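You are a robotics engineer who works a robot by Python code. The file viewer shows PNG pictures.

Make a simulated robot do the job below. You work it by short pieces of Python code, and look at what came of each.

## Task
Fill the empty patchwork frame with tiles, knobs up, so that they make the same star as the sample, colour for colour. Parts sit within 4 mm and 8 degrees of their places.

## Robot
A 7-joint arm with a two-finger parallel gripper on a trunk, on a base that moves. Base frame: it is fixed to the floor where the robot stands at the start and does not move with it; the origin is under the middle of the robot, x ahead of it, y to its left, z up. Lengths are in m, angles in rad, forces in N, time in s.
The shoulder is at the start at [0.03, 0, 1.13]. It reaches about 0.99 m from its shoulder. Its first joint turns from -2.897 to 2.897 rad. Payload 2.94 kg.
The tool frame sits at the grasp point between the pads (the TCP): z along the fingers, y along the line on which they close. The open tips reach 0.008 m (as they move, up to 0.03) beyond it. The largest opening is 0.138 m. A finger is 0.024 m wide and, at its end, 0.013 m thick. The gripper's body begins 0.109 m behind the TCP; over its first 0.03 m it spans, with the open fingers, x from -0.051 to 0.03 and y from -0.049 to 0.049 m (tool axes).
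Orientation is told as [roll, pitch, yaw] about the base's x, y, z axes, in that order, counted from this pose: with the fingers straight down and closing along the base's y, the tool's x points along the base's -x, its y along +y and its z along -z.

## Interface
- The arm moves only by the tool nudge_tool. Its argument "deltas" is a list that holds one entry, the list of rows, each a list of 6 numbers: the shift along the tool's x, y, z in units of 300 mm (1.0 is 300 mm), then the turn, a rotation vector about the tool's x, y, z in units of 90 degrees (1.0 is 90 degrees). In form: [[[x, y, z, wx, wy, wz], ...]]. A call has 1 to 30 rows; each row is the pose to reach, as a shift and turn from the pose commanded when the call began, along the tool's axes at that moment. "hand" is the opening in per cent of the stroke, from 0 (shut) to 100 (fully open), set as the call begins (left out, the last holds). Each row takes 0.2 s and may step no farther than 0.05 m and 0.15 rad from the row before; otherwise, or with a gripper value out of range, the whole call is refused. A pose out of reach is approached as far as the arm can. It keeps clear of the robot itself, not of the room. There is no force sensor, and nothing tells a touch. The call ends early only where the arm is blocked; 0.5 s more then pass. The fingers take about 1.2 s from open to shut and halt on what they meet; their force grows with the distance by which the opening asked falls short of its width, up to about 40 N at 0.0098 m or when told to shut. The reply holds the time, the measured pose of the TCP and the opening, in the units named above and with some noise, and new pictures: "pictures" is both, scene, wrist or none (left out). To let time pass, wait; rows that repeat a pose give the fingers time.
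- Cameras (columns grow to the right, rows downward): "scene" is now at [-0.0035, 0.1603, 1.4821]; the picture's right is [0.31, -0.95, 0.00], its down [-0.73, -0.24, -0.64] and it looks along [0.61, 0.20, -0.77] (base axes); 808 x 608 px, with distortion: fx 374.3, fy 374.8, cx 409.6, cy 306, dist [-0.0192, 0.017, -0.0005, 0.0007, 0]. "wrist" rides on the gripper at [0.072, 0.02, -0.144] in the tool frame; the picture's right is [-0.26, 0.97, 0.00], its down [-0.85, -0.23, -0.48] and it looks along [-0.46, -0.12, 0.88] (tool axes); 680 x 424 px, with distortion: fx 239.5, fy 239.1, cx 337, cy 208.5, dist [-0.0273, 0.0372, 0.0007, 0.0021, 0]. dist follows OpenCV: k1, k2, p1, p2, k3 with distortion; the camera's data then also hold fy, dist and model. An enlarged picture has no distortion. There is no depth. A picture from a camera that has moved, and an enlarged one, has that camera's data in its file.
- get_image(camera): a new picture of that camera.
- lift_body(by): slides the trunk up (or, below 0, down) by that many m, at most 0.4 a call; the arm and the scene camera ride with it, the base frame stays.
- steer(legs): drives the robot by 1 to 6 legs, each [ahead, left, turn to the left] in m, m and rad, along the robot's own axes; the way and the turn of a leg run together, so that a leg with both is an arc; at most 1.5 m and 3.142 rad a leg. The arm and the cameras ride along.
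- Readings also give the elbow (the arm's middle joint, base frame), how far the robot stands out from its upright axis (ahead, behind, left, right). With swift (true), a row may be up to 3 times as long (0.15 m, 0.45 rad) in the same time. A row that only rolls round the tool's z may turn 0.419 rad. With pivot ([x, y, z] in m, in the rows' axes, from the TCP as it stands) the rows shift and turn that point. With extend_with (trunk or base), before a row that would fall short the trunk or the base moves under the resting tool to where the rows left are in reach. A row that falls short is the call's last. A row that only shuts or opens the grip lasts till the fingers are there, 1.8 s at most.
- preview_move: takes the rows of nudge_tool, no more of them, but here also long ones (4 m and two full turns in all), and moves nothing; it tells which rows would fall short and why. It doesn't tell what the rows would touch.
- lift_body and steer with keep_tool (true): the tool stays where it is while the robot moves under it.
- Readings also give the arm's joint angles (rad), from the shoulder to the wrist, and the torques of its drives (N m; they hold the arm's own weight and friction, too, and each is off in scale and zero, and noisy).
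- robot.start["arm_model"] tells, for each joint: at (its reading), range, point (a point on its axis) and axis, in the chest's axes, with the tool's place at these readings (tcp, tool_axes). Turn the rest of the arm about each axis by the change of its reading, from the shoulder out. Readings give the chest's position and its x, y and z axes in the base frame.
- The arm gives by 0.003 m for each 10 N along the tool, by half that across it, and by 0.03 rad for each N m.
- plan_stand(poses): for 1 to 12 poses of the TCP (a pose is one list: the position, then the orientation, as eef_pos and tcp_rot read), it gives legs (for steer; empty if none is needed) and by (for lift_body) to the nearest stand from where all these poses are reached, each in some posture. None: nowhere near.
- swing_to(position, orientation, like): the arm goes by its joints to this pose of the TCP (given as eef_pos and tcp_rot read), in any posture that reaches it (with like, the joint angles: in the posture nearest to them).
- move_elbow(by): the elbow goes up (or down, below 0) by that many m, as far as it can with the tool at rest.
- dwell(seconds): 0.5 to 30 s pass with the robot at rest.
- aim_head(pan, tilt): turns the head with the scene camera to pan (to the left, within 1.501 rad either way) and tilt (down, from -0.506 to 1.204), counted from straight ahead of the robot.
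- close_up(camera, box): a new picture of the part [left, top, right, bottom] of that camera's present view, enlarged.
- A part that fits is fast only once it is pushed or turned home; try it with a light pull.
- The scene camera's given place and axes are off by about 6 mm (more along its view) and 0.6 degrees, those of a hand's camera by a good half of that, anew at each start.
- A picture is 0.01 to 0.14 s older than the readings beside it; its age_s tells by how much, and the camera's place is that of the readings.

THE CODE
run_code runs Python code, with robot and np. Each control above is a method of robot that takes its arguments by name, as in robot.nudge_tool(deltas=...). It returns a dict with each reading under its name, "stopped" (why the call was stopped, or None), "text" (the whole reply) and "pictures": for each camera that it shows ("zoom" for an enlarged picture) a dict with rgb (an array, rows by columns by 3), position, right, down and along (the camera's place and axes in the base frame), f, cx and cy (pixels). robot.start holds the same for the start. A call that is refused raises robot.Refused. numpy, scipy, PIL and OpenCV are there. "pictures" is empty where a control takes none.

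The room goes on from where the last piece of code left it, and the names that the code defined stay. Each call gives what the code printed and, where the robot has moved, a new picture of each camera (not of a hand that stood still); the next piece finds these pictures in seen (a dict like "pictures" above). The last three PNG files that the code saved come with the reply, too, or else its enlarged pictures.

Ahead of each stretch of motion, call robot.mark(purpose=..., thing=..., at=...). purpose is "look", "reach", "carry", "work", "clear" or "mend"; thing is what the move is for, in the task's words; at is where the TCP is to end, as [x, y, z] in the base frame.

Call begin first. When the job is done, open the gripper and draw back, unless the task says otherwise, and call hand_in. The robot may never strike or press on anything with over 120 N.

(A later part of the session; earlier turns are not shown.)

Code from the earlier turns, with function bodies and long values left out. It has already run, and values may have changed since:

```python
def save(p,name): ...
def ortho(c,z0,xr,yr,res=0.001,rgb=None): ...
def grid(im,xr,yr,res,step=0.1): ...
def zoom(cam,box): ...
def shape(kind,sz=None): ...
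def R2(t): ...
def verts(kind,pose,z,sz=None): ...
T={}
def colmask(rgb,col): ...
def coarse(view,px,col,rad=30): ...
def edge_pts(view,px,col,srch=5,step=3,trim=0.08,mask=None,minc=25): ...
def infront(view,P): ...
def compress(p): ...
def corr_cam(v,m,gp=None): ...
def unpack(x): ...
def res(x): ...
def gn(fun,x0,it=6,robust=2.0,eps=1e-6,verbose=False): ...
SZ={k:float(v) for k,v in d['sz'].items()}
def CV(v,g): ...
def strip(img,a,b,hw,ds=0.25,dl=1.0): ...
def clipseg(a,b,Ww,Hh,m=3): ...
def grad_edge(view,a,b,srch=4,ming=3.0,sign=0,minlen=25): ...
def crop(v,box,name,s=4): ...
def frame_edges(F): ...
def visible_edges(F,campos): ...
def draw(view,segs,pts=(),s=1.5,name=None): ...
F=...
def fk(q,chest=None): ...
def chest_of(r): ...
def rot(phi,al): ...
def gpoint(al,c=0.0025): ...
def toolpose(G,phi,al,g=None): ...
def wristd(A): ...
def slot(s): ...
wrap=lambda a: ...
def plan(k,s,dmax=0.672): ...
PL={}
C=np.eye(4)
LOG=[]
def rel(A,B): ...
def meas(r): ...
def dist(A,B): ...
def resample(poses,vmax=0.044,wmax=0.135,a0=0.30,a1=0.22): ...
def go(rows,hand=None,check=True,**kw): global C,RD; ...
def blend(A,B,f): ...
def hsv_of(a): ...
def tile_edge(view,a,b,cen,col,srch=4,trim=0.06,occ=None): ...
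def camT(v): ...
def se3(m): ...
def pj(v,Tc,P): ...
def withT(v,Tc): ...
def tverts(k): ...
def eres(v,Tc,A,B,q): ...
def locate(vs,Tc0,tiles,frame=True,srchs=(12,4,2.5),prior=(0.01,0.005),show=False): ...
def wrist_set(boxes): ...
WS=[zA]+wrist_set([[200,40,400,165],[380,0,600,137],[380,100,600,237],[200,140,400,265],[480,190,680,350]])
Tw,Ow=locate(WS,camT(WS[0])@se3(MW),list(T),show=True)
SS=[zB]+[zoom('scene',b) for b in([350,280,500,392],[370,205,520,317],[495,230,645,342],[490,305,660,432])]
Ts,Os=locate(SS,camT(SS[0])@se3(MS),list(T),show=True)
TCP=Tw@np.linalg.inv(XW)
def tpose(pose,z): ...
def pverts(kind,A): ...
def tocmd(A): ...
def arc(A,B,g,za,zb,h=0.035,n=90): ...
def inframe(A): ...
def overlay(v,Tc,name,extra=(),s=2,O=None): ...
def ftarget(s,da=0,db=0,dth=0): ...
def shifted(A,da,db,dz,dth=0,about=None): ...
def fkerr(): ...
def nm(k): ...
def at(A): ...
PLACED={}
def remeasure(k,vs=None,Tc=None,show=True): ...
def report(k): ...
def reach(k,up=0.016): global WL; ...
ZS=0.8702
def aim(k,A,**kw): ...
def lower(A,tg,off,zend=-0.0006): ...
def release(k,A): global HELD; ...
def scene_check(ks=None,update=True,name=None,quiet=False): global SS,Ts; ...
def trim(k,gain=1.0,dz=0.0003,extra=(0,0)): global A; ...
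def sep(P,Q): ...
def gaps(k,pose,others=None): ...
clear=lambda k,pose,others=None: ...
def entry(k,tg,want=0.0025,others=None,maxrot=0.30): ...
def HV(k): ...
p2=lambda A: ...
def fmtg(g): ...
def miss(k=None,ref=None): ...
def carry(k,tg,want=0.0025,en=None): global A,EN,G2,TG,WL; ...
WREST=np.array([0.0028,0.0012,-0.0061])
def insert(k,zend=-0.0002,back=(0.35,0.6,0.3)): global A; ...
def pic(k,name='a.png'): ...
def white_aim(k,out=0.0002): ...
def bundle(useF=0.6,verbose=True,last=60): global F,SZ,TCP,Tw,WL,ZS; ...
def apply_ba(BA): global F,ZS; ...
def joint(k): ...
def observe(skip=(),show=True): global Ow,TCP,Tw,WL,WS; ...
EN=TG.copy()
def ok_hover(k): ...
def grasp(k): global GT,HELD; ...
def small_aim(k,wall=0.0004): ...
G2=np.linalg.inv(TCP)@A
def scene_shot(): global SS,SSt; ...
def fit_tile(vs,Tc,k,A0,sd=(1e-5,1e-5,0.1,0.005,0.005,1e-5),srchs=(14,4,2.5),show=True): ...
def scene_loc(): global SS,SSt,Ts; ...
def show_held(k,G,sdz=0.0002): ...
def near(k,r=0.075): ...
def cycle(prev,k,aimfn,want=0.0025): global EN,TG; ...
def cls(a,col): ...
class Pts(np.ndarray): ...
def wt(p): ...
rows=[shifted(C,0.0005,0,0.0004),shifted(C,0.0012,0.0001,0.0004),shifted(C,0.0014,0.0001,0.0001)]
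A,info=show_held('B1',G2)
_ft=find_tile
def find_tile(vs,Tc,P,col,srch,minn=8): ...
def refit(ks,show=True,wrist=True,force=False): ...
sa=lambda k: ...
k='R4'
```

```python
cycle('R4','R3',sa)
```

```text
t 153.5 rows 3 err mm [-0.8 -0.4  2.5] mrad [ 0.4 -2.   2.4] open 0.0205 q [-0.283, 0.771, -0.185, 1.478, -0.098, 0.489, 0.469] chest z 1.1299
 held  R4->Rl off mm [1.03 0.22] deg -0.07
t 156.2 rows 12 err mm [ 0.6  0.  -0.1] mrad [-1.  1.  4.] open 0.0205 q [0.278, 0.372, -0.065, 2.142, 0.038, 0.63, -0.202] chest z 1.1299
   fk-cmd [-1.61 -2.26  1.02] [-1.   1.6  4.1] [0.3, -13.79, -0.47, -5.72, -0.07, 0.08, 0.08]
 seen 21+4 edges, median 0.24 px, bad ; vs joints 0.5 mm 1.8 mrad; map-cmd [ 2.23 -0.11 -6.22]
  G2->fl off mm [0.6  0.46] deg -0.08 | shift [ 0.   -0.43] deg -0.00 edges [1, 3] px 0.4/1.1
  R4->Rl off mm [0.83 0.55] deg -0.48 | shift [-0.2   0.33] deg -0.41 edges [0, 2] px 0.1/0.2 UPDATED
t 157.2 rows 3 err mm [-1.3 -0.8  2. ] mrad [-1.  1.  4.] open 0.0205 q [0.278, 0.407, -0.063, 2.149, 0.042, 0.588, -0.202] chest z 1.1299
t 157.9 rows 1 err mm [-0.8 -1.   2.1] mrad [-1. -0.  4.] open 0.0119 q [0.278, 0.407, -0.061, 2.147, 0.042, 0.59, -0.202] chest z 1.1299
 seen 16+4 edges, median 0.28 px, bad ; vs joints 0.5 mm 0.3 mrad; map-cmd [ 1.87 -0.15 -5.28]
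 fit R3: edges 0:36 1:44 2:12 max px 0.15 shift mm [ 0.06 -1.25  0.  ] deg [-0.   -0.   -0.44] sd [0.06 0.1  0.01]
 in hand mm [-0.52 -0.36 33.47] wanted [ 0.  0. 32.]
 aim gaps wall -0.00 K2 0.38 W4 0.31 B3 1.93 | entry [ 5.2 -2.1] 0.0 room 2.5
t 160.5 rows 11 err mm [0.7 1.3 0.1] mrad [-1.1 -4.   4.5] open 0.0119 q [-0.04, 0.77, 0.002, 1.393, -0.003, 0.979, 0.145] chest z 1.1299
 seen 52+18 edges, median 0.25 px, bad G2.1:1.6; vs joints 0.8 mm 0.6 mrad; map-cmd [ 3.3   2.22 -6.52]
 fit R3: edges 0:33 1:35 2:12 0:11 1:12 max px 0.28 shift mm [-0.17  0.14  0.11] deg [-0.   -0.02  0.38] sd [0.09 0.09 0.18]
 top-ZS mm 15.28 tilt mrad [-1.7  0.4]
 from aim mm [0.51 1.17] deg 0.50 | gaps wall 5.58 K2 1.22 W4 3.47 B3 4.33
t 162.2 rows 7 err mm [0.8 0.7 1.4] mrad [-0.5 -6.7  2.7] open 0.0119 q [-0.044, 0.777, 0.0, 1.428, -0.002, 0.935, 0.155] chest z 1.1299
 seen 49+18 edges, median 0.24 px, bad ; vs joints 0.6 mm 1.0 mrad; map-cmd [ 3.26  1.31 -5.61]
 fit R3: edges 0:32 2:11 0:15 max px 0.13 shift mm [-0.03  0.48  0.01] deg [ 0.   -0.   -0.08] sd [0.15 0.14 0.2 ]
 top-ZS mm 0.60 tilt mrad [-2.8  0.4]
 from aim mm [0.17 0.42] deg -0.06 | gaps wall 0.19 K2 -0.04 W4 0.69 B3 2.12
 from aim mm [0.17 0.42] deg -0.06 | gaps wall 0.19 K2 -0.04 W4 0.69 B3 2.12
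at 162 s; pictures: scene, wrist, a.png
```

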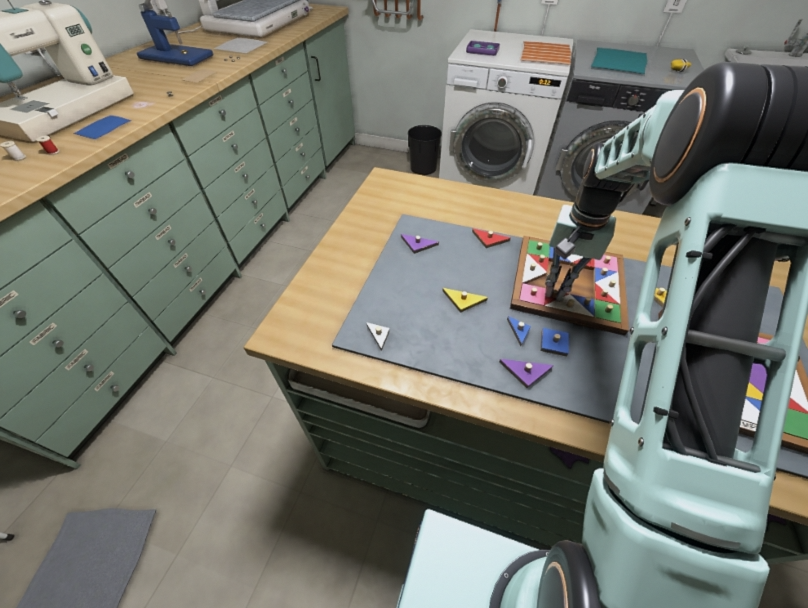

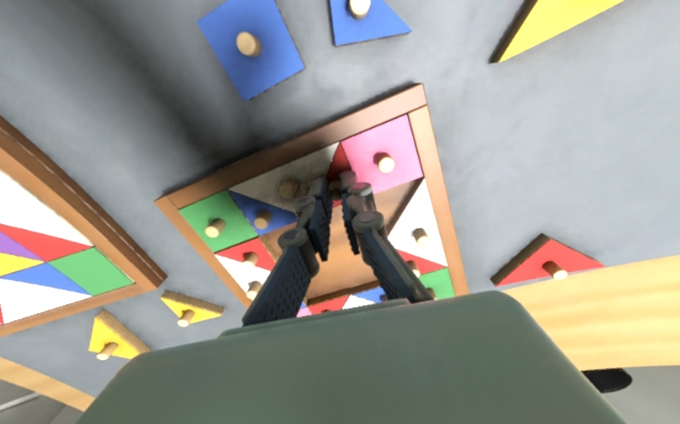

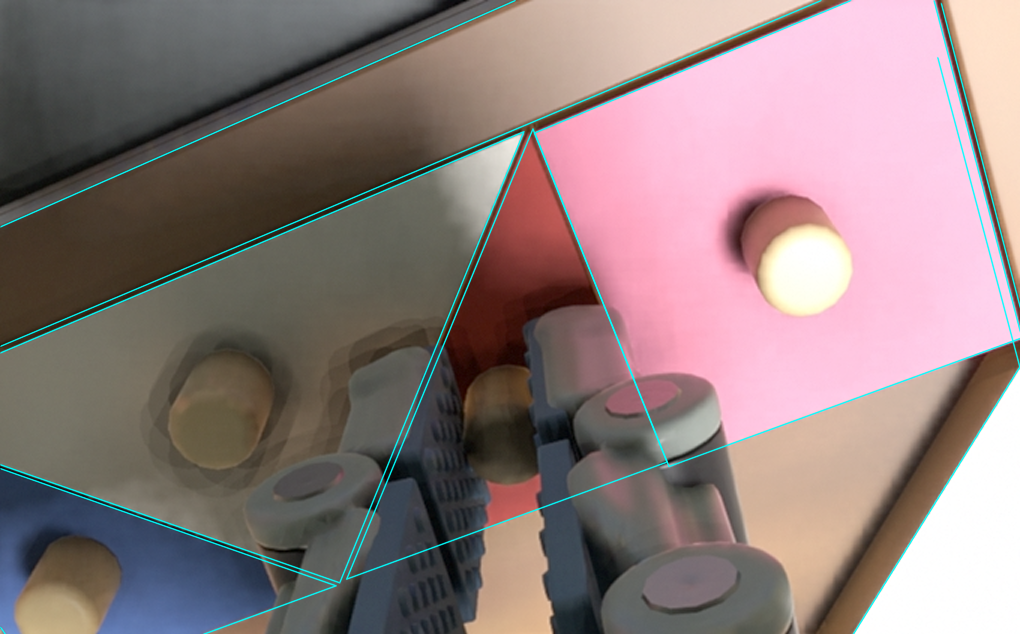

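```python
cycle('R3','B2',sa)
```

```text
t 163.4 rows 3 err mm [ 0.1 -1.4  2.8] mrad [-5.   1.1  4.7] open 0.0205 q [-0.044, 0.754, -0.002, 1.414, -0.003, 0.981, 0.155] chest z 1.1299
 held  R3->Rn off mm [-0.78  0.82] deg -0.06
t 165.9 rows 10 err mm [-1.5 -0.3  1.7] mrad [-2.  -1.1  1.1] open 0.0205 q [-0.003, 0.548, 0.209, 1.847, -0.161, 0.763, -0.489] chest z 1.1299
   fk-cmd [-1.61 -1.72  1.12] [-2.7 -0.7 -0.5] [0.76, -16.81, 0.76, -5.77, 0.04, -0.2, 0.05]
 seen 46+9 edges, median 0.22 px, bad ; vs joints 0.6 mm 0.5 mrad; map-cmd [ 1.29  0.86 -5.88]
  W2->Wf off mm [ 0.34 -0.43] deg 0.10 | shift [-0.05 -0.08] deg 0.48 edges [0] px 1.3/2.7
  B4->Br off mm [ 1.02 -0.69] deg -0.15 | shift [-0.02 -0.13] deg -0.39 edges [0, 2] px 0.1/0.2 UPDATED
t 166.8 rows 3 err mm [-1.   0.9 -0.6] mrad [-2.2  0.3 -2.9] open 0.0205 q [-0.01, 0.579, 0.202, 1.848, -0.169, 0.728, -0.48] chest z 1.1299
t 167.6 rows 1 err mm [-1.   0.9 -0.5] mrad [-2.2  0.3 -2.9] open 0.0119 q [-0.01, 0.579, 0.202, 1.848, -0.169, 0.73, -0.48] chest z 1.1299
 seen 38+8 edges, median 0.23 px, bad ; vs joints 0.6 mm 1.3 mrad; map-cmd [ 1.12  1.47 -6.12]
 fit B2: edges 0:17 1:21 2:56 max px 0.37 shift mm [-0.44  0.17  0.  ] deg [ 0.   -0.    0.08] sd [0.06 0.08 0.01]
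 in hand mm [-0.1  -0.26 32.49] wanted [ 0.  0. 32.]
 aim gaps wall 0.00 K2 0.83 W3 0.89 R4 1.83 R3 1.96 | entry [ 1.7 -3.9] -0.0 room 2.5
t 171.1 rows 15 err mm [0.4 2.  0.3] mrad [ 1.1 -4.3  1.8] open 0.0119 q [-0.141, 0.871, -0.084, 1.203, 0.072, 1.068, 0.583] chest z 1.1299
 seen 61+18 edges, median 0.26 px, bad P2.1:2.8; vs joints 0.9 mm 1.6 mrad; map-cmd [ 4.6   2.65 -6.21]
 fit B2: edges 0:17 1:29 2:48 1:13 2:23 max px 0.65 shift mm [ 0.02 -0.06 -0.12] deg [0.01 0.01 0.07] sd [0.1  0.06 0.14]
 top-ZS mm 15.38 tilt mrad [-2.4 -0.5]
 from aim mm [2.06 1.13] deg 0.30 | gaps wall 2.89 K2 4.39 W3 0.07 R4 0.85 R3 5.77
t 172.8 rows 7 err mm [ 1.1 -0.1  1.2] mrad [-6.4  0.6 -0.1] open 0.0119 q [-0.15, 0.888, -0.086, 1.218, 0.073, 1.045, 0.597] chest z 1.1299
 seen 49+18 edges, median 0.21 px, bad ; vs joints 0.3 mm 1.3 mrad; map-cmd [ 3.62  1.52 -5.63]
 fit B2: edges 0:17 2:44 2:23 max px 1.36 shift mm [ 0.15 -0.03 -0.18] deg [-0.01 -0.02 -0.05] sd [0.16 0.13 0.18]
 top-ZS mm 0.20 tilt mrad [4.6 4.1]
 from aim mm [-0.36 -0.  ] deg -0.23 | gaps wall -0.06 K2 0.45 W3 1.03 R4 2.08 R3 1.54
  R4->Rl off mm [0.83 0.55] deg -0.48 | shift [-0.06  0.  ] deg 0.37 edges [0] px 0.4/0.4
 from aim mm [-0.36 -0.  ] deg -0.23 | gaps wall -0.06 K2 0.45 W3 1.03 R4 2.08 R3 1.54
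at 173 s; pictures: scene, wrist, a.png
```

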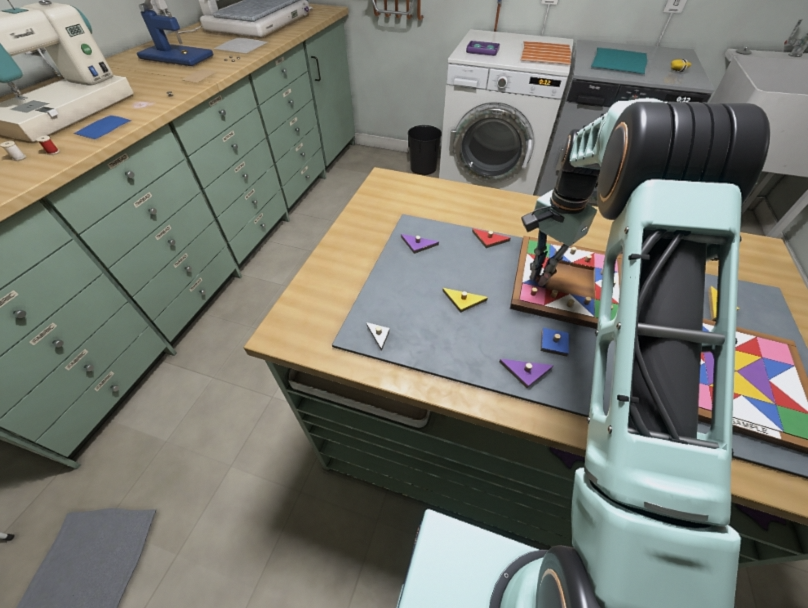

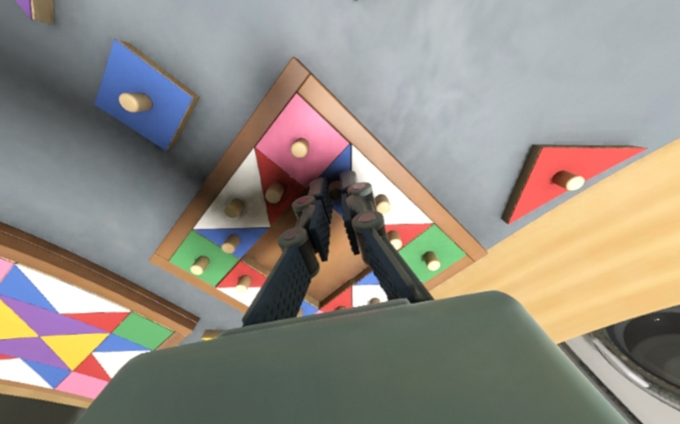

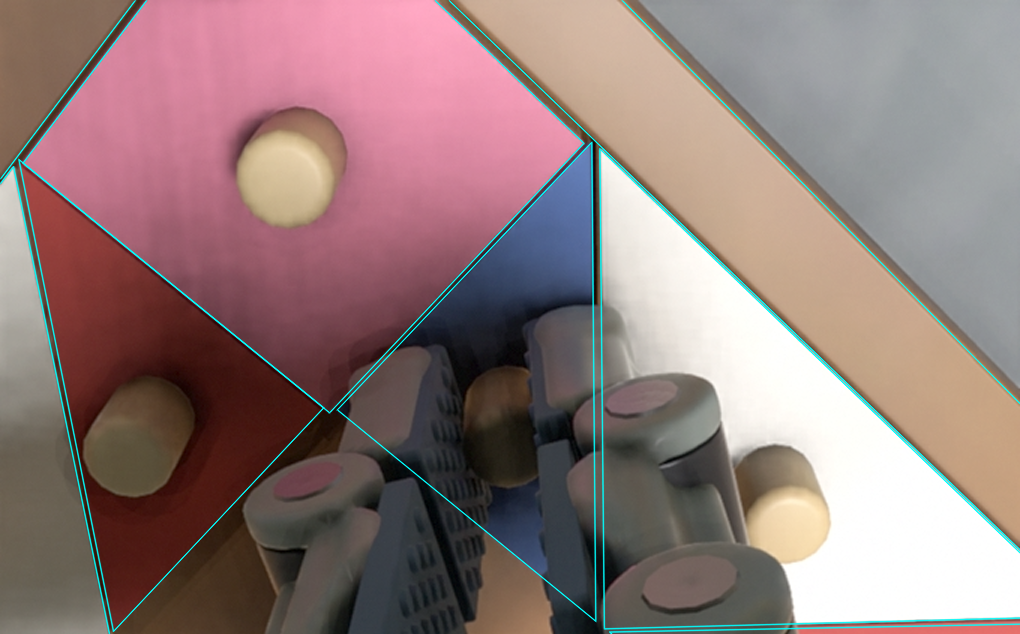

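```python
release('B2',A)
reach('Y2'); scene_loc(); refit(PLACED,force=True); save(SS[0],'a.png')
def fq(k): return (tverts(k)[:,:2]-F[:2])@R2(F[2])*1000
for k in PLACED:
    q=fq(k); q=q[np.abs(q).max(1)<60]; print(k,PLACED[k],q.round(1).tolist())
```

```text
t 174.2 rows 3 err mm [0.1 1.  0.6] mrad [-6.4  0.6 -0.1] open 0.0203 q [-0.15, 0.862, -0.087, 1.216, 0.072, 1.073, 0.597] chest z 1.1299
 held  B2->Bl off mm [-0.16  0.95] deg -0.23
t 177.2 rows 13 err mm [-0.2  0.2  1.3] mrad [0.2 3.7 2.3] open 0.0203 q [0.33, 1.098, -0.199, 0.824, 0.075, 0.935, 0.349] chest z 1.1299
   fk-cmd [-0.68 -1.36  1.89] [-0.4  0.2  2.2] [-0.03, -25.14, -1.79, -8.13, -0.26, -0.7, 0.03]
 seen 11+0 edges, median 0.32 px, bad Y2.1:2.0 Y2.1:1.8; vs joints 0.8 mm 0.5 mrad; map-cmd [ 2.98  0.37 -5.96]
  K2->nl off mm [ 0.23 -0.25] deg -0.07 | shift [-0.15 -0.02] deg -0.02 edges [0, 1, 2, 3] px 0.1/0.1 UPDATED
  G1->nr off mm [-0.09  0.19] deg 0.55 | shift [-0.07 -0.08] deg 0.04 edges [0, 1, 2, 3] px 0.1/0.1 UPDATED
  G2->fl off mm [0.6  0.46] deg -0.08 | shift [-0.06 -0.45] deg -0.03 edges [1, 3] px 0.4/1.2
  K1->fr off mm [-0.01 -0.28] deg 0.08 | shift [-0.07 -0.13] deg 0.08 edges [0, 1, 2, 3] px 0.1/0.1 UPDATED
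  W3->Wl off mm [0.64 0.4 ] deg -0.00 | shift [-0.08 -0.05] deg 0.01 edges [0, 1, 2] px 0.0/0.0 UPDATED
  W2->Wf off mm [ 0.3  -0.55] deg 0.09 | shift [-0.04 -0.11] deg -0.01 edges [0, 1, 2] px 0.1/0.1 UPDATED
  W1->Wr off mm [ 0.47 -0.38] deg -0.02 | shift [-0.07 -0.11] deg -0.01 edges [0, 1, 2] px 0.0/0.1 UPDATED
  W4->Wn off mm [-0.14  0.14] deg 0.09 | shift [-0.09 -0.12] deg -0.01 edges [0, 1, 2] px 0.1/0.1 UPDATED
  B4->Br off mm [ 0.99 -0.5 ] deg -0.07 | shift [-0.03  0.18] deg 0.08 edges [0, 2] px 0.1/0.2 UPDATED
  R2->Rf off mm [ 0.19 -1.36] deg 0.11 | shift [ 0.01 -0.19] deg 0.21 edges [0, 2] px 0.1/0.1 UPDATED
  B3->Bn off mm [-0.09  0.51] deg 0.02 | shift [-0.05 -0.07] deg 0.02 edges [0, 2] px 0.0/0.0 UPDATED
  R1->Rr off mm [ 0.84 -0.76] deg 0.16 | shift [-0.09 -0.08] deg -0.07 edges [0, 2] px 0.0/0.1 UPDATED
  B1->Bf off mm [1.23 0.52] deg 0.26 | shift [-0.01 -0.13] deg 0.05 edges [0, 2] px 0.0/0.0 UPDATED
  R4->Rl off mm [0.63 0.49] deg -0.57 | shift [-0.2  -0.06] deg -0.10 edges [0, 2] px 0.1/0.2 UPDATED
  R3->Rn off mm [-0.76  0.76] deg -0.11 | shift [ 0.01 -0.07] deg -0.05 edges [0, 2] px 0.0/0.0 UPDATED
  B2->Bl off mm [-0.75  0.88] deg -0.19 | shift [-0.59 -0.07] deg 0.03 edges [0, 2] px 0.1/0.2 UPDATED
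K2 nl [[-52.7, 52.7]]
G1 nr [[-53.3, -52.5]]
G2 fl [[53.5, 53.4]]
K1 fr [[52.9, -53.3]]
W3 Wl [[0.6, 53.5]]
W2 Wf [[53.4, -0.6]]
W1 Wr [[0.5, -53.5]]
W4 Wn [[-53.3, 0.2]]
B4 Br [[52.9, -53.4], [2.0, -53.4]]
R2 Rf [[53.1, -53.3], [53.0, -2.4]]
B3 Bn [[-53.0, -51.4], [-53.0, -0.5]]
R1 Rr [[-51.1, -53.7], [-0.2, -53.6]]
B1 Bf [[54.1, 52.3], [54.3, 1.4]]
R4 Rl [[52.4, 53.2], [1.5, 53.7]]
R3 Rn [[-53.6, 52.6], [-53.7, 1.7]]
B2 Bl [[-52.7, 53.8], [-1.8, 53.7]]
at 177 s; pictures: scene, wrist, a.png
```

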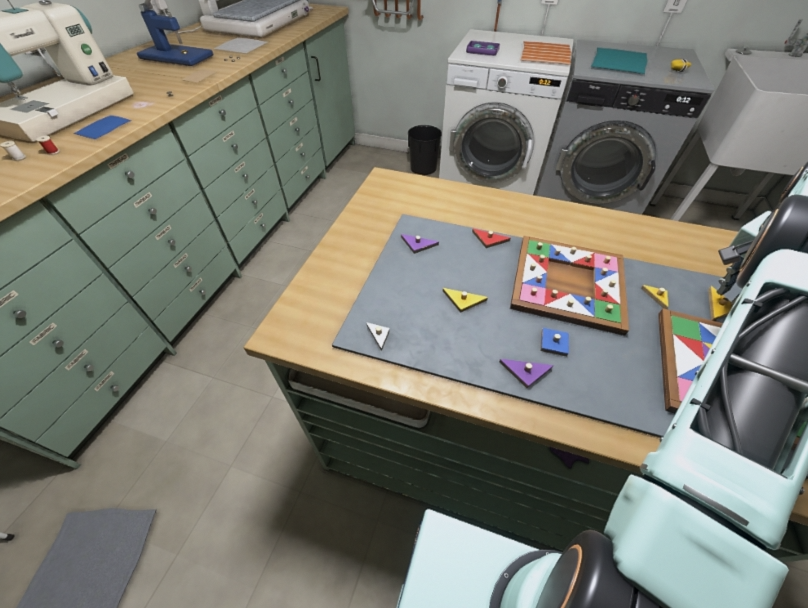

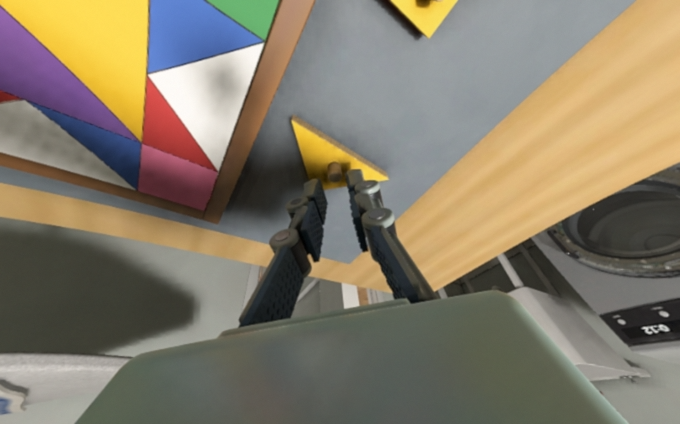

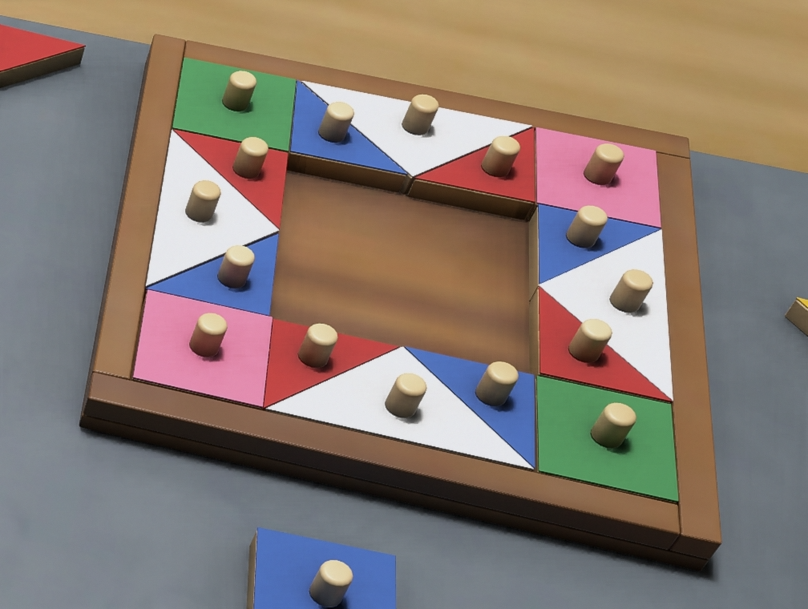

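```python
def apex_aim(k,a,b):
    th=slot(PL[k]['slot'])[2]; ap=F[:2]+R2(F[2])@np.array([a,b])*1e-3
    return np.r_[ap-np.array([np.cos(th),np.sin(th)])*SZ['l']/np.sqrt(2)*2/3,th]
k='Y2'; grasp(k); carry(k,apex_aim(k,-1.9,-0.7)); refit(near(k,0.08)); pic(k)
```

```text
t 178.0 rows 3 err mm [-1.1 -0.3 -0. ] mrad [0.2 3.7 2.3] open 0.0203 q [0.33, 1.117, -0.197, 0.834, 0.075, 0.906, 0.351] chest z 1.1299
t 178.8 rows 1 err mm [-1.1 -0.2 -0. ] mrad [-0.1  1.5  3.6] open 0.0119 q [0.33, 1.117, -0.197, 0.834, 0.075, 0.906, 0.351] chest z 1.1299
 seen 3+0 edges, median 0.08 px, bad ; vs joints 0.6 mm 0.1 mrad; map-cmd [ 2.28  0.09 -5.94]
 fit Y2: edges 0:31 1:118 2:45 0:23 1:57 2:30 max px 1.04 shift mm [-0.59 -1.33  0.  ] deg [-0.   -0.   -0.11] sd [0.09 0.04 0.01]
 in hand mm [ 6.39 -0.54 34.71] wanted [ 6.27  0.   34.02]
 aim gaps K2 2.07 G1 0.52 W4 0.11 B3 -0.20 R1 2.68 R3 0.46 B2 3.26 | entry [2.9 0.7] -0.1 room 2.48
t 182.7 rows 17 err mm [1.1 0.7 2.5] mrad [ 1.7  3.3 -0.2] open 0.0119 q [0.415, 0.789, 0.422, 1.466, -0.035, 0.773, -1.014] chest z 1.1299
 seen 69+20 edges, median 0.20 px, bad G2.1:1.7 W3.2:1.6 B4.0:2.2 B4.0:1.6; vs joints 1.0 mm 0.6 mrad; map-cmd [ 3.76  0.75 -4.97]
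 fit Y2: edges 0:31 1:104 2:15 0:23 1:64 2:10 0:28 1:59 max px 0.31 shift mm [-0.1   0.01  0.1 ] deg [0.01 0.04 0.09] sd [0.1  0.11 0.16]
 top-ZS mm 16.82 tilt mrad [ 6.  -1.9]
 from aim mm [ 0.51 -0.39] deg 0.02 | gaps K2 2.99 G1 3.43 W4 3.49 B3 3.12 R1 2.09 R3 3.89 B2 2.87
at 183 s; pictures: scene, wrist, a.png
```

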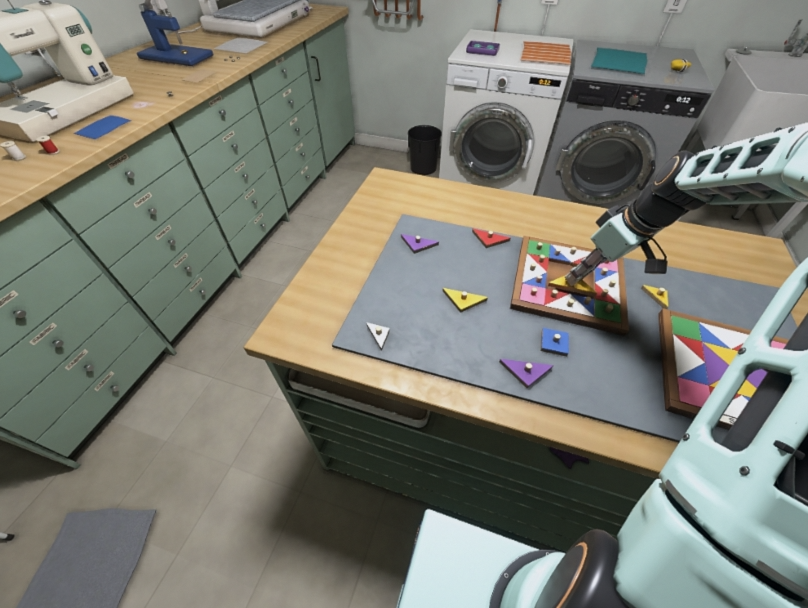

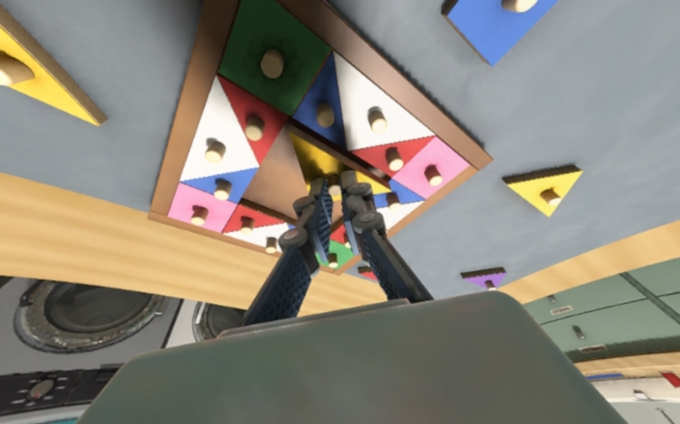

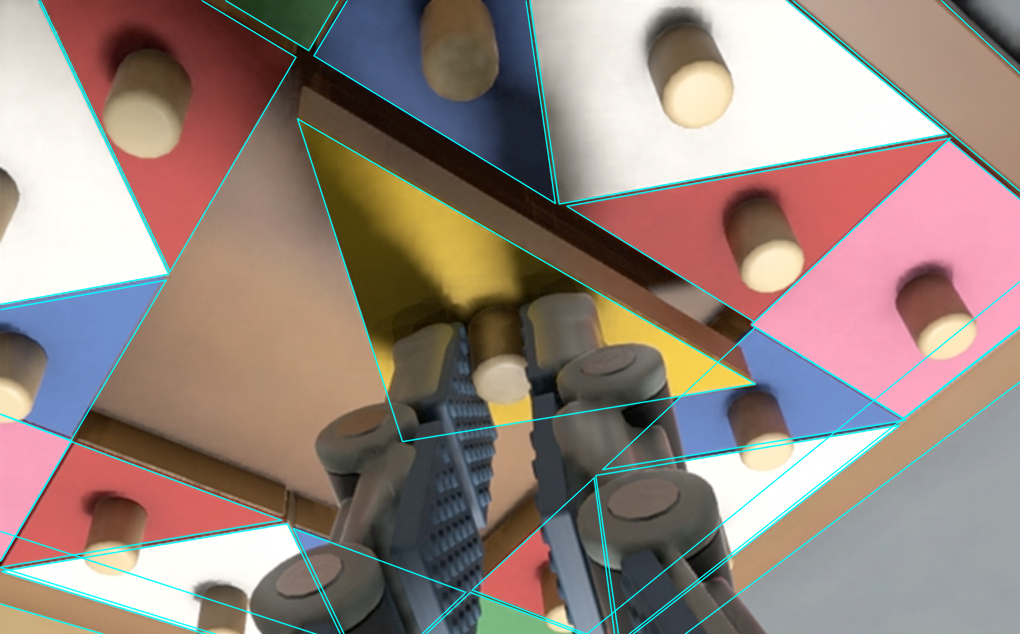

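```python
TG=apex_aim(k,-2.2,-0.7); ok_hover(k); insert(k,back=(0.45,0.8,0.5)); refit(near(k,0.08)); miss(); pic(k)
print((pverts('l',A)[:,:2]-F[:2])@R2(F[2])*1000)
```

```text
t 184.3 rows 7 err mm [1.  0.5 2.4] mrad [ 0.4 -7.3 -0.5] open 0.0119 q [0.422, 0.796, 0.421, 1.513, -0.042, 0.705, -1.026] chest z 1.1299
 seen 69+19 edges, median 0.33 px, bad W3.2:4.0 R3.2:1.8 R3.2:2.0 B3.0:1.8 B3.2:1.8 B3.2:1.7 B4.0:1.7 Ys.1:1.8; vs joints 0.8 mm 1.3 mrad; map-cmd [ 3.39  0.75 -4.83]
 fit Y2: edges 0:31 1:107 2:16 0:24 1:66 2:11 0:28 1:44 max px 0.32 shift mm [-0.08 -0.06  0.11] deg [0.02 0.05 0.04] sd [0.11 0.11 0.16]
 top-ZS mm 0.67 tilt mrad [-10.8   1.6]
 from aim mm [ 0.24 -0.52] deg 0.09 | gaps K2 2.62 G1 0.12 W4 0.05 B3 -0.24 R1 2.28 R3 0.32 B2 3.81
  B3->Bn off mm [-0.09  0.24] deg 0.01 | shift [-0.   -0.27] deg -0.01 edges [0, 2] px 0.3/1.8 UPDATED
  R3->Rn off mm [-0.29  0.78] deg 0.01 | shift [0.48 0.02] deg 0.12 edges [0, 2] px 0.2/1.9 UPDATED
 from aim mm [ 0.24 -0.52] deg 0.09 | gaps K2 2.62 G1 0.12 W4 0.05 B3 -0.24 R1 2.28 R3 -0.13 B2 3.81
[[ -1.96165801  -1.17221102]
 [-53.31491387  50.02821269]
 [-53.16166002 -52.52974716]]
at 184 s; pictures: scene, wrist, a.png
```

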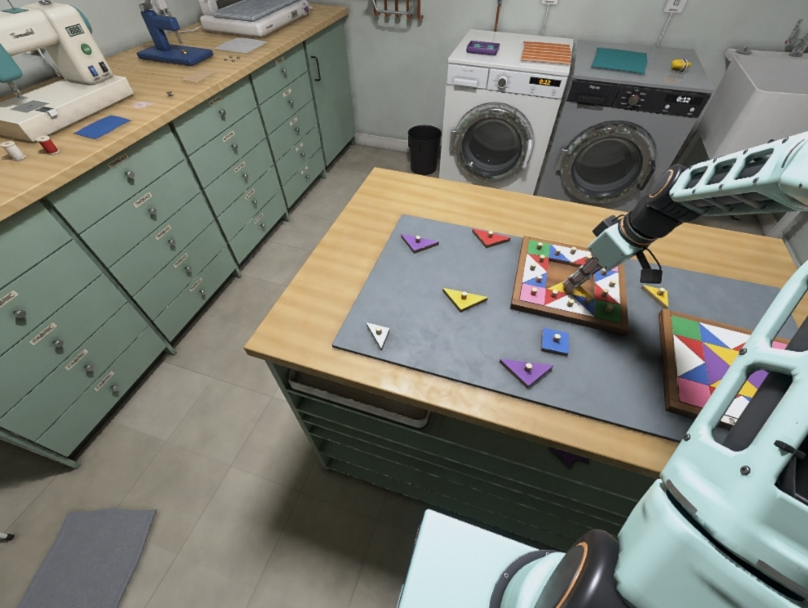

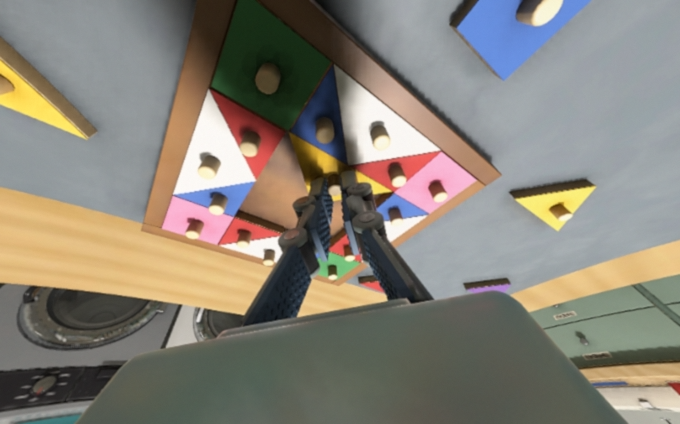

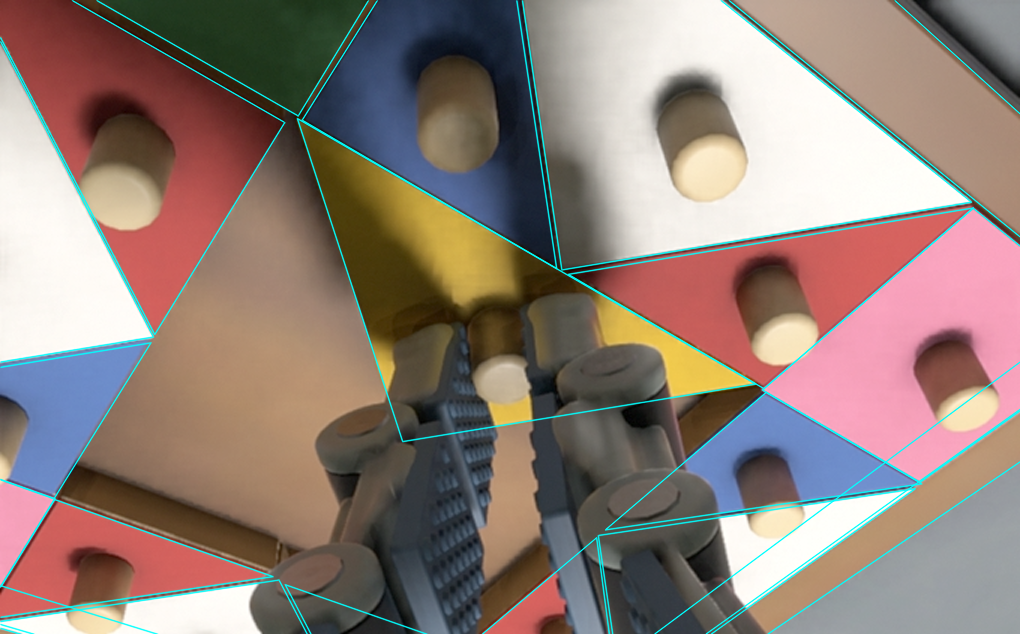

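```python
release('Y2',A)
k='P1'; reach(k); scene_loc(); refit(PLACED)
grasp(k); carry(k,apex_aim(k,-0.5,-2.4),want=0.0023); refit(near(k,0.08)); pic(k)
```

```text
t 185.6 rows 3 err mm [ 0.7 -0.6  1.3] mrad [-2.3  0.6 -0.6] open 0.0205 q [0.421, 0.773, 0.421, 1.497, -0.038, 0.749, -1.018] chest z 1.1299
 held  Y2->Yn off mm [-1.21 -1.22] deg 0.09
t 188.7 rows 12 err mm [0.  2.1 1.5] mrad [-0.6 -0.7 -2.5] open 0.0205 q [-0.347, 1.105, 0.272, 0.822, -0.14, 0.944, -0.37] chest z 1.1299
   fk-cmd [-0.28 -0.14  1.85] [-1.5 -1.  -3.8] [0.34, -25.31, 1.45, -7.82, 0.2, -0.71, 0.08]
 seen 9+0 edges, median 0.20 px, bad RL.2:1.6; vs joints 1.5 mm 0.2 mrad; map-cmd [ 1.93  3.26 -4.77]
  B4->Br off mm [ 0.99 -0.5 ] deg -0.07 | shift [-0.   -0.26] deg -0.12 edges [0] px 0.4/0.4
  R1->Rr off mm [ 0.91 -1.02] deg 0.22 | shift [ 0.08 -0.27] deg 0.06 edges [0, 2] px 0.5/0.8 UPDATED
t 189.7 rows 3 err mm [-0.8  1.2  2.7] mrad [-1.6 -2.4 -3.1] open 0.0205 q [-0.346, 1.121, 0.271, 0.84, -0.14, 0.911, -0.374] chest z 1.1299
t 190.4 rows 1 err mm [-0.5  1.3  2.7] mrad [-1.6 -2.4 -3.1] open 0.0121 q [-0.346, 1.121, 0.271, 0.84, -0.14, 0.911, -0.374] chest z 1.1299
 seen 4+0 edges, median 0.45 px, bad ; vs joints 0.8 mm 0.1 mrad; map-cmd [ 1.68  2.1  -5.18]
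 fit P1: edges 0:32 1:66 2:11 0:23 1:48 max px 1.05 shift mm [-0.38 -0.41 -0.  ] deg [-0.    0.   -0.31] sd [0.06 0.12 0.01]
 in hand mm [ 6.73 -0.19 34.84] wanted [ 6.27  0.   34.02]
 aim gaps G1 1.49 K1 2.11 W1 -0.15 B4 -0.32 R2 2.35 B3 2.28 R1 0.11 Y2 1.79 | entry [1.  1.7] 0.1 room 1.35
t 194.2 rows 16 err mm [ 1.2 -1.1  0.6] mrad [1.6 2.2 0.8] open 0.0121 q [-0.201, 0.801, -0.286, 1.401, 0.002, 0.721, 0.714] chest z 1.1299
 seen 71+21 edges, median 0.36 px, bad R1.0:1.7 B3.0:1.5; vs joints 0.8 mm 1.8 mrad; map-cmd [ 3.01 -0.34 -5.63]
 fit P1: edges 0:36 1:14 2:41 0:28 1:11 2:31 0:17 2:13 max px 0.80 shift mm [-0.18 -0.01 -0.13] deg [-0.05 -0.03  0.06] sd [0.14 0.08 0.15]
 top-ZS mm 15.93 tilt mrad [1.  0.7]
 from aim mm [-0.39 -1.39] deg 0.12 | gaps G1 2.12 K1 1.48 W1 0.14 B4 -0.02 R2 1.71 B3 2.67 R1 0.40 Y2 2.00
  R1->Rr off mm [ 0.91 -1.02] deg 0.22 | shift [-0.29  0.  ] deg -0.39 edges [0] px 0.2/0.4
at 194 s; pictures: scene, wrist, a.png
```

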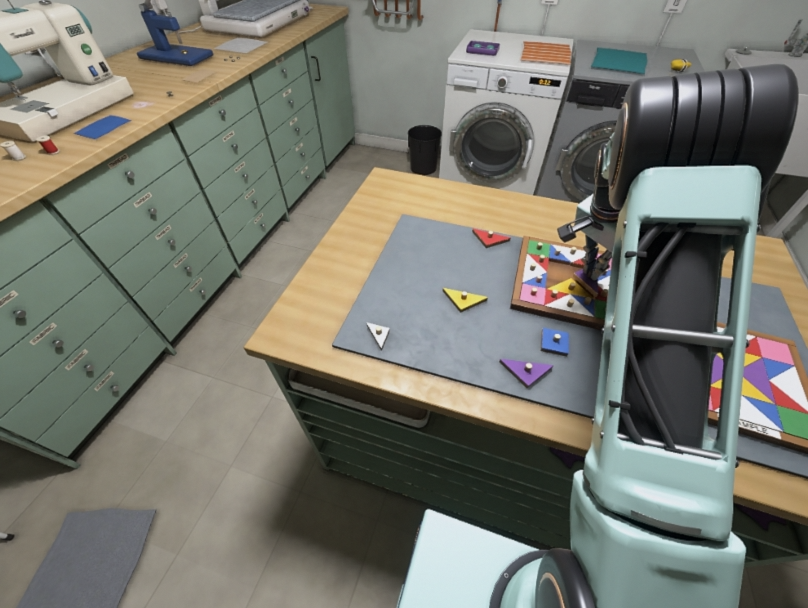

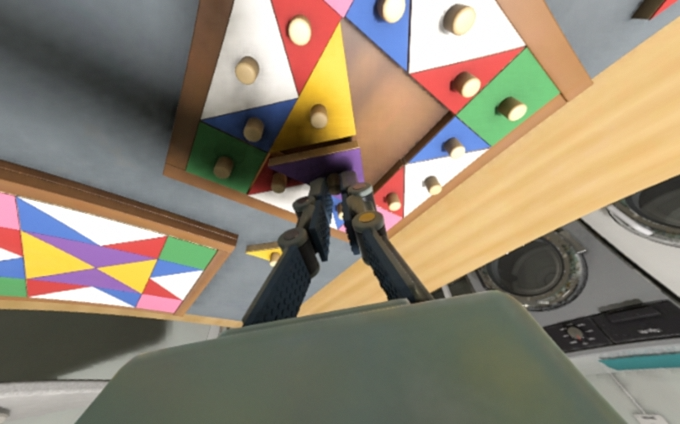

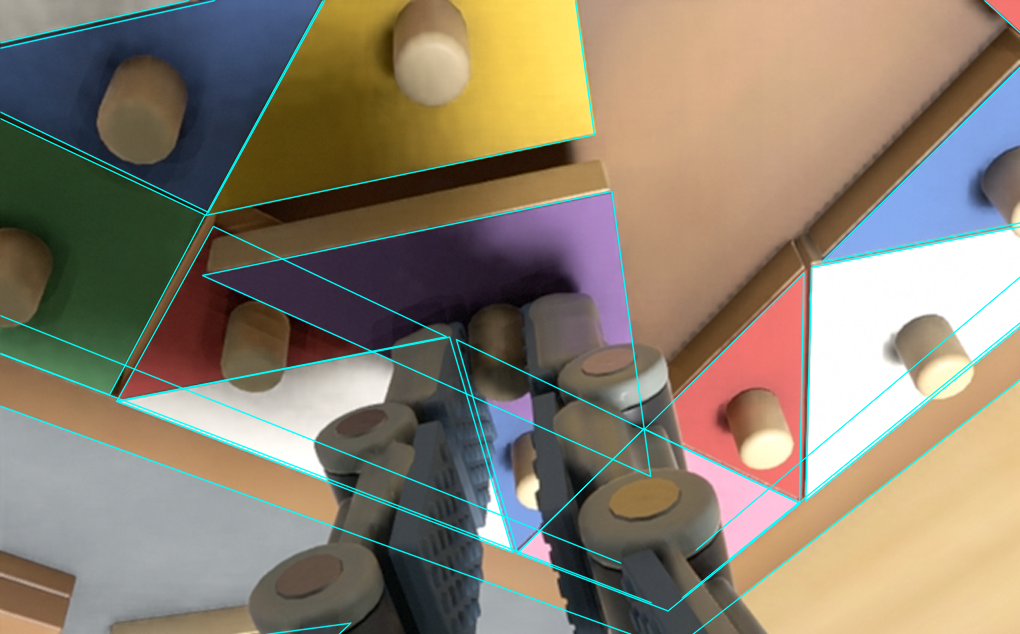

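```python
def step_to(k,pose,zs,back=(0,0,0),lat=(0.6,1,1,1,1,1),gain=1.0):
    global A
    G=np.linalg.inv(TCP)@A; rl=(WREST-(TCP-C)[:3,3])*np.array(back); rows=[]
    for z,f in zip(zs,lat):
        full=tocmd(tpose(pose,ZS+z)@np.linalg.inv(G)); full[:3,3]-=rl
        straight=C.copy(); straight[2,3]=full[2,3]; rows.append(blend(straight,full,f*gain))
    robot.mark(purpose='carry',thing=nm(k),at=at(tocmd(tpose(TG,ZS)@np.linalg.inv(G))))
    go(rows); observe(); A,info=show_held(k,G2); miss(ref=pose)
step_to(k,EN,[0.0150,0.0138,0.0130,0.0127],back=(0.4,0.7,0.5)); pic(k)
```

```text
t 195.4 rows 4 err mm [1.2 1.4 0.9] mrad [0.9 3.2 2.9] open 0.0121 q [-0.201, 0.812, -0.286, 1.398, 0.003, 0.716, 0.717] chest z 1.1299
 seen 70+19 edges, median 0.38 px, bad R1.0:1.6; vs joints 0.6 mm 1.0 mrad; map-cmd [ 3.63  1.19 -7.1 ]
 fit P1: edges 0:36 1:13 2:41 0:28 1:11 2:31 0:16 2:14 max px 0.70 shift mm [ 0.11 -0.07 -0.09] deg [-0.03 -0.02  0.01] sd [0.14 0.08 0.15]
 top-ZS mm 11.42 tilt mrad [ 2.  -0.4]
 from aim mm [0.7  0.33] deg 0.12 | gaps G1 3.23 K1 1.79 W1 1.85 B4 1.69 R2 0.62 B3 2.93 R1 2.11 Y2 1.57
at 195 s; pictures: scene, wrist, a.png
```

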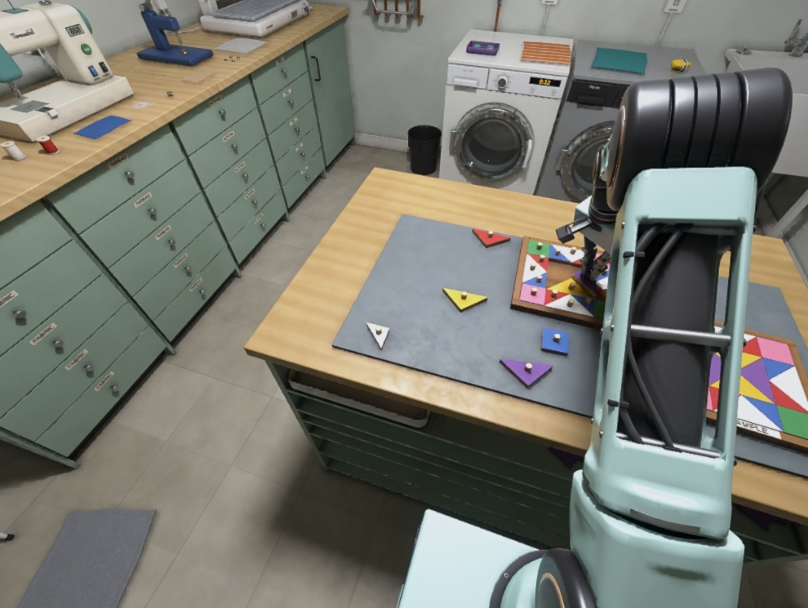

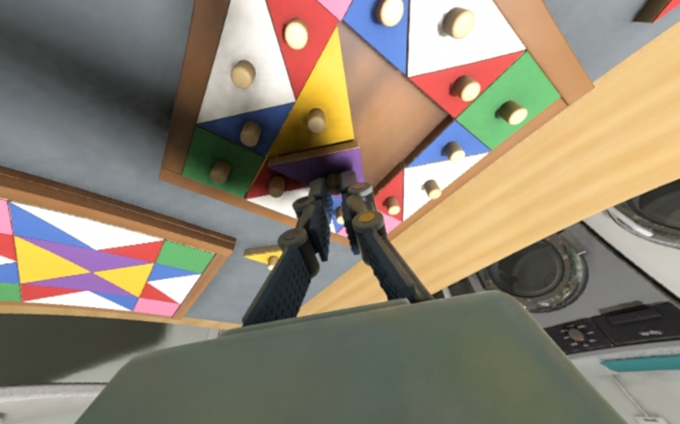

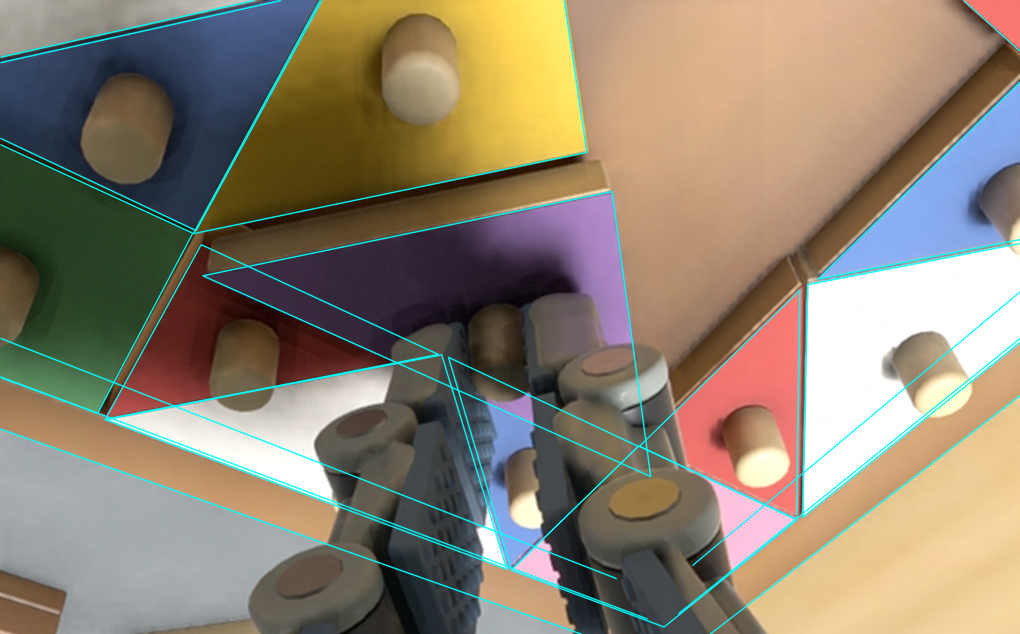

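```python
step_to(k,EN,[0.0105,0.0087,0.0072],back=(0.5,0.5,0.3),lat=(1,1,1)); pic(k)
```

```text
t 196.2 rows 3 err mm [1.1 2.3 0. ] mrad [1.2 5.2 5. ] open 0.0121 q [-0.202, 0.817, -0.286, 1.4, 0.003, 0.709, 0.721] chest z 1.1299
 seen 73+19 edges, median 0.39 px, bad R1.0:1.5; vs joints 0.9 mm 1.0 mrad; map-cmd [ 3.89  2.27 -6.43]
 fit P1: edges 0:35 1:13 2:41 0:27 1:11 2:31 0:16 2:13 max px 0.65 shift mm [ 0.11 -0.08 -0.08] deg [-0.03 -0.01  0.01] sd [0.14 0.08 0.15]
 top-ZS mm 7.59 tilt mrad [ 2.2 -0. ]
 from aim mm [0.67 0.99] deg 0.10 | gaps G1 3.20 K1 2.43 W1 2.52 B4 2.36 R2 0.65 B3 2.90 R1 2.78 Y2 1.09
at 196 s; pictures: scene, wrist, a.png
```

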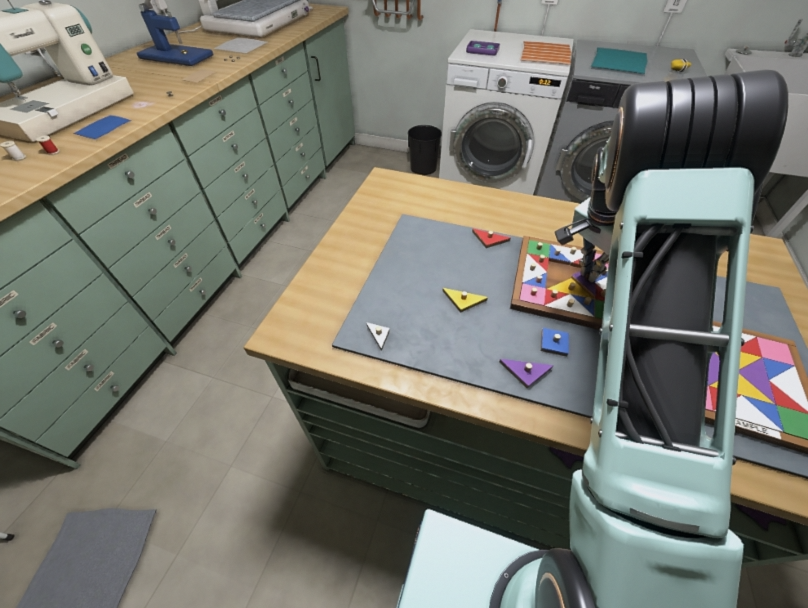

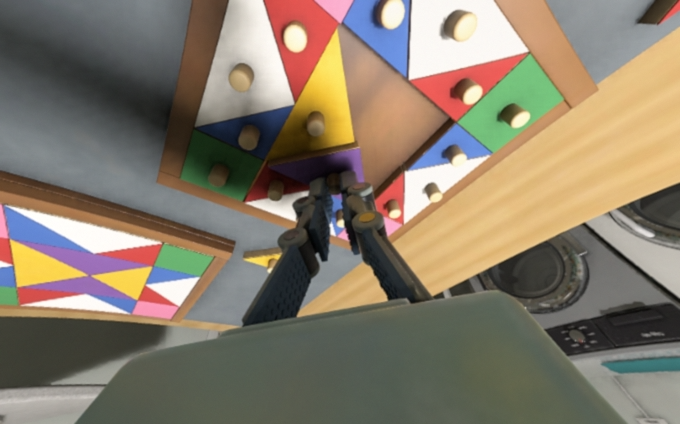

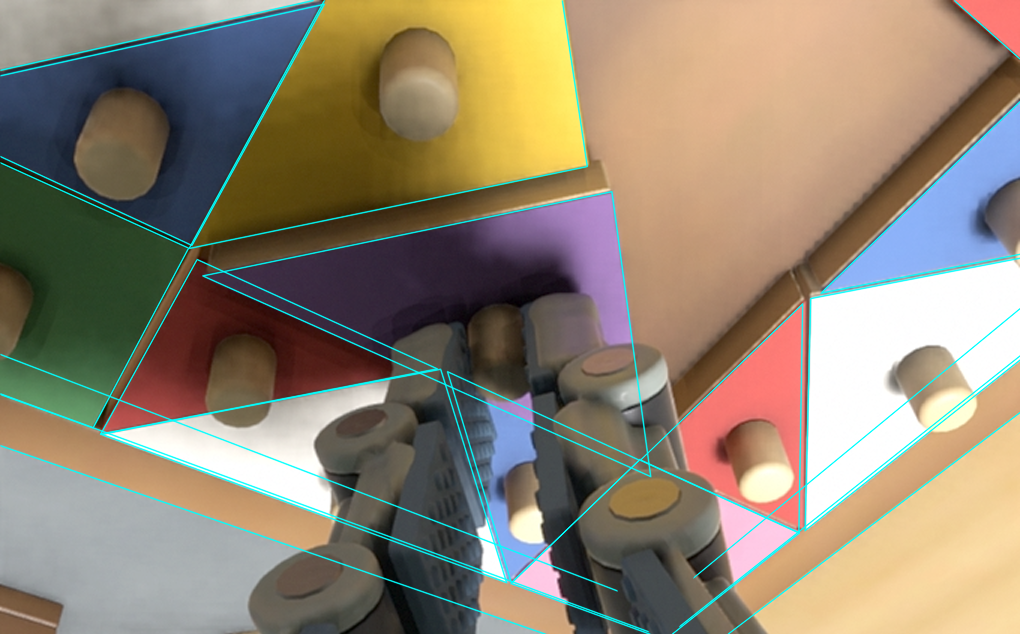

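```python
TG=apex_aim(k,-0.9,-2.4)
step_to(k,TG,[0.0045,0.0022,0.0015,-0.0003],back=(0.4,0.6,0.4),lat=(0.3,0.8,1,1)); refit(near(k,0.08)); pic(k)
print(((pverts('l',A)[:,:2]-F[:2])@R2(F[2])*1000).round(1))
```

```text
t 197.3 rows 4 err mm [-0.7  2.1  0.8] mrad [ 6.4  1.  -1. ] open 0.0121 q [-0.202, 0.817, -0.288, 1.424, 0.007, 0.677, 0.728] chest z 1.1299
 seen 76+18 edges, median 0.40 px, bad R1.0:1.9; vs joints 0.6 mm 1.4 mrad; map-cmd [ 2.55  2.14 -5.44]
 fit P1: edges 0:35 1:13 2:40 0:25 1:10 2:31 0:17 2:13 max px 1.98 shift mm [ 0.27 -0.21 -0.01] deg [-0.08 -0.06 -0.12] sd [0.14 0.08 0.16]
 top-ZS mm 0.67 tilt mrad [-6.5 -3.3]
 from aim mm [-0.54  0.64] deg -0.39 | gaps G1 0.44 K1 3.16 W1 0.48 B4 0.04 R2 3.40 B3 0.84 R1 0.75 Y2 0.34
  R1->Rr off mm [ 0.59 -0.83] deg 0.14 | shift [-0.33  0.19] deg -0.08 edges [0, 2] px 0.5/1.1 UPDATED
[[ -1.2  -1.8]
 [-52.8 -52.7]
 [ 49.7 -53.4]]
at 197 s; pictures: scene, wrist, a.png
```

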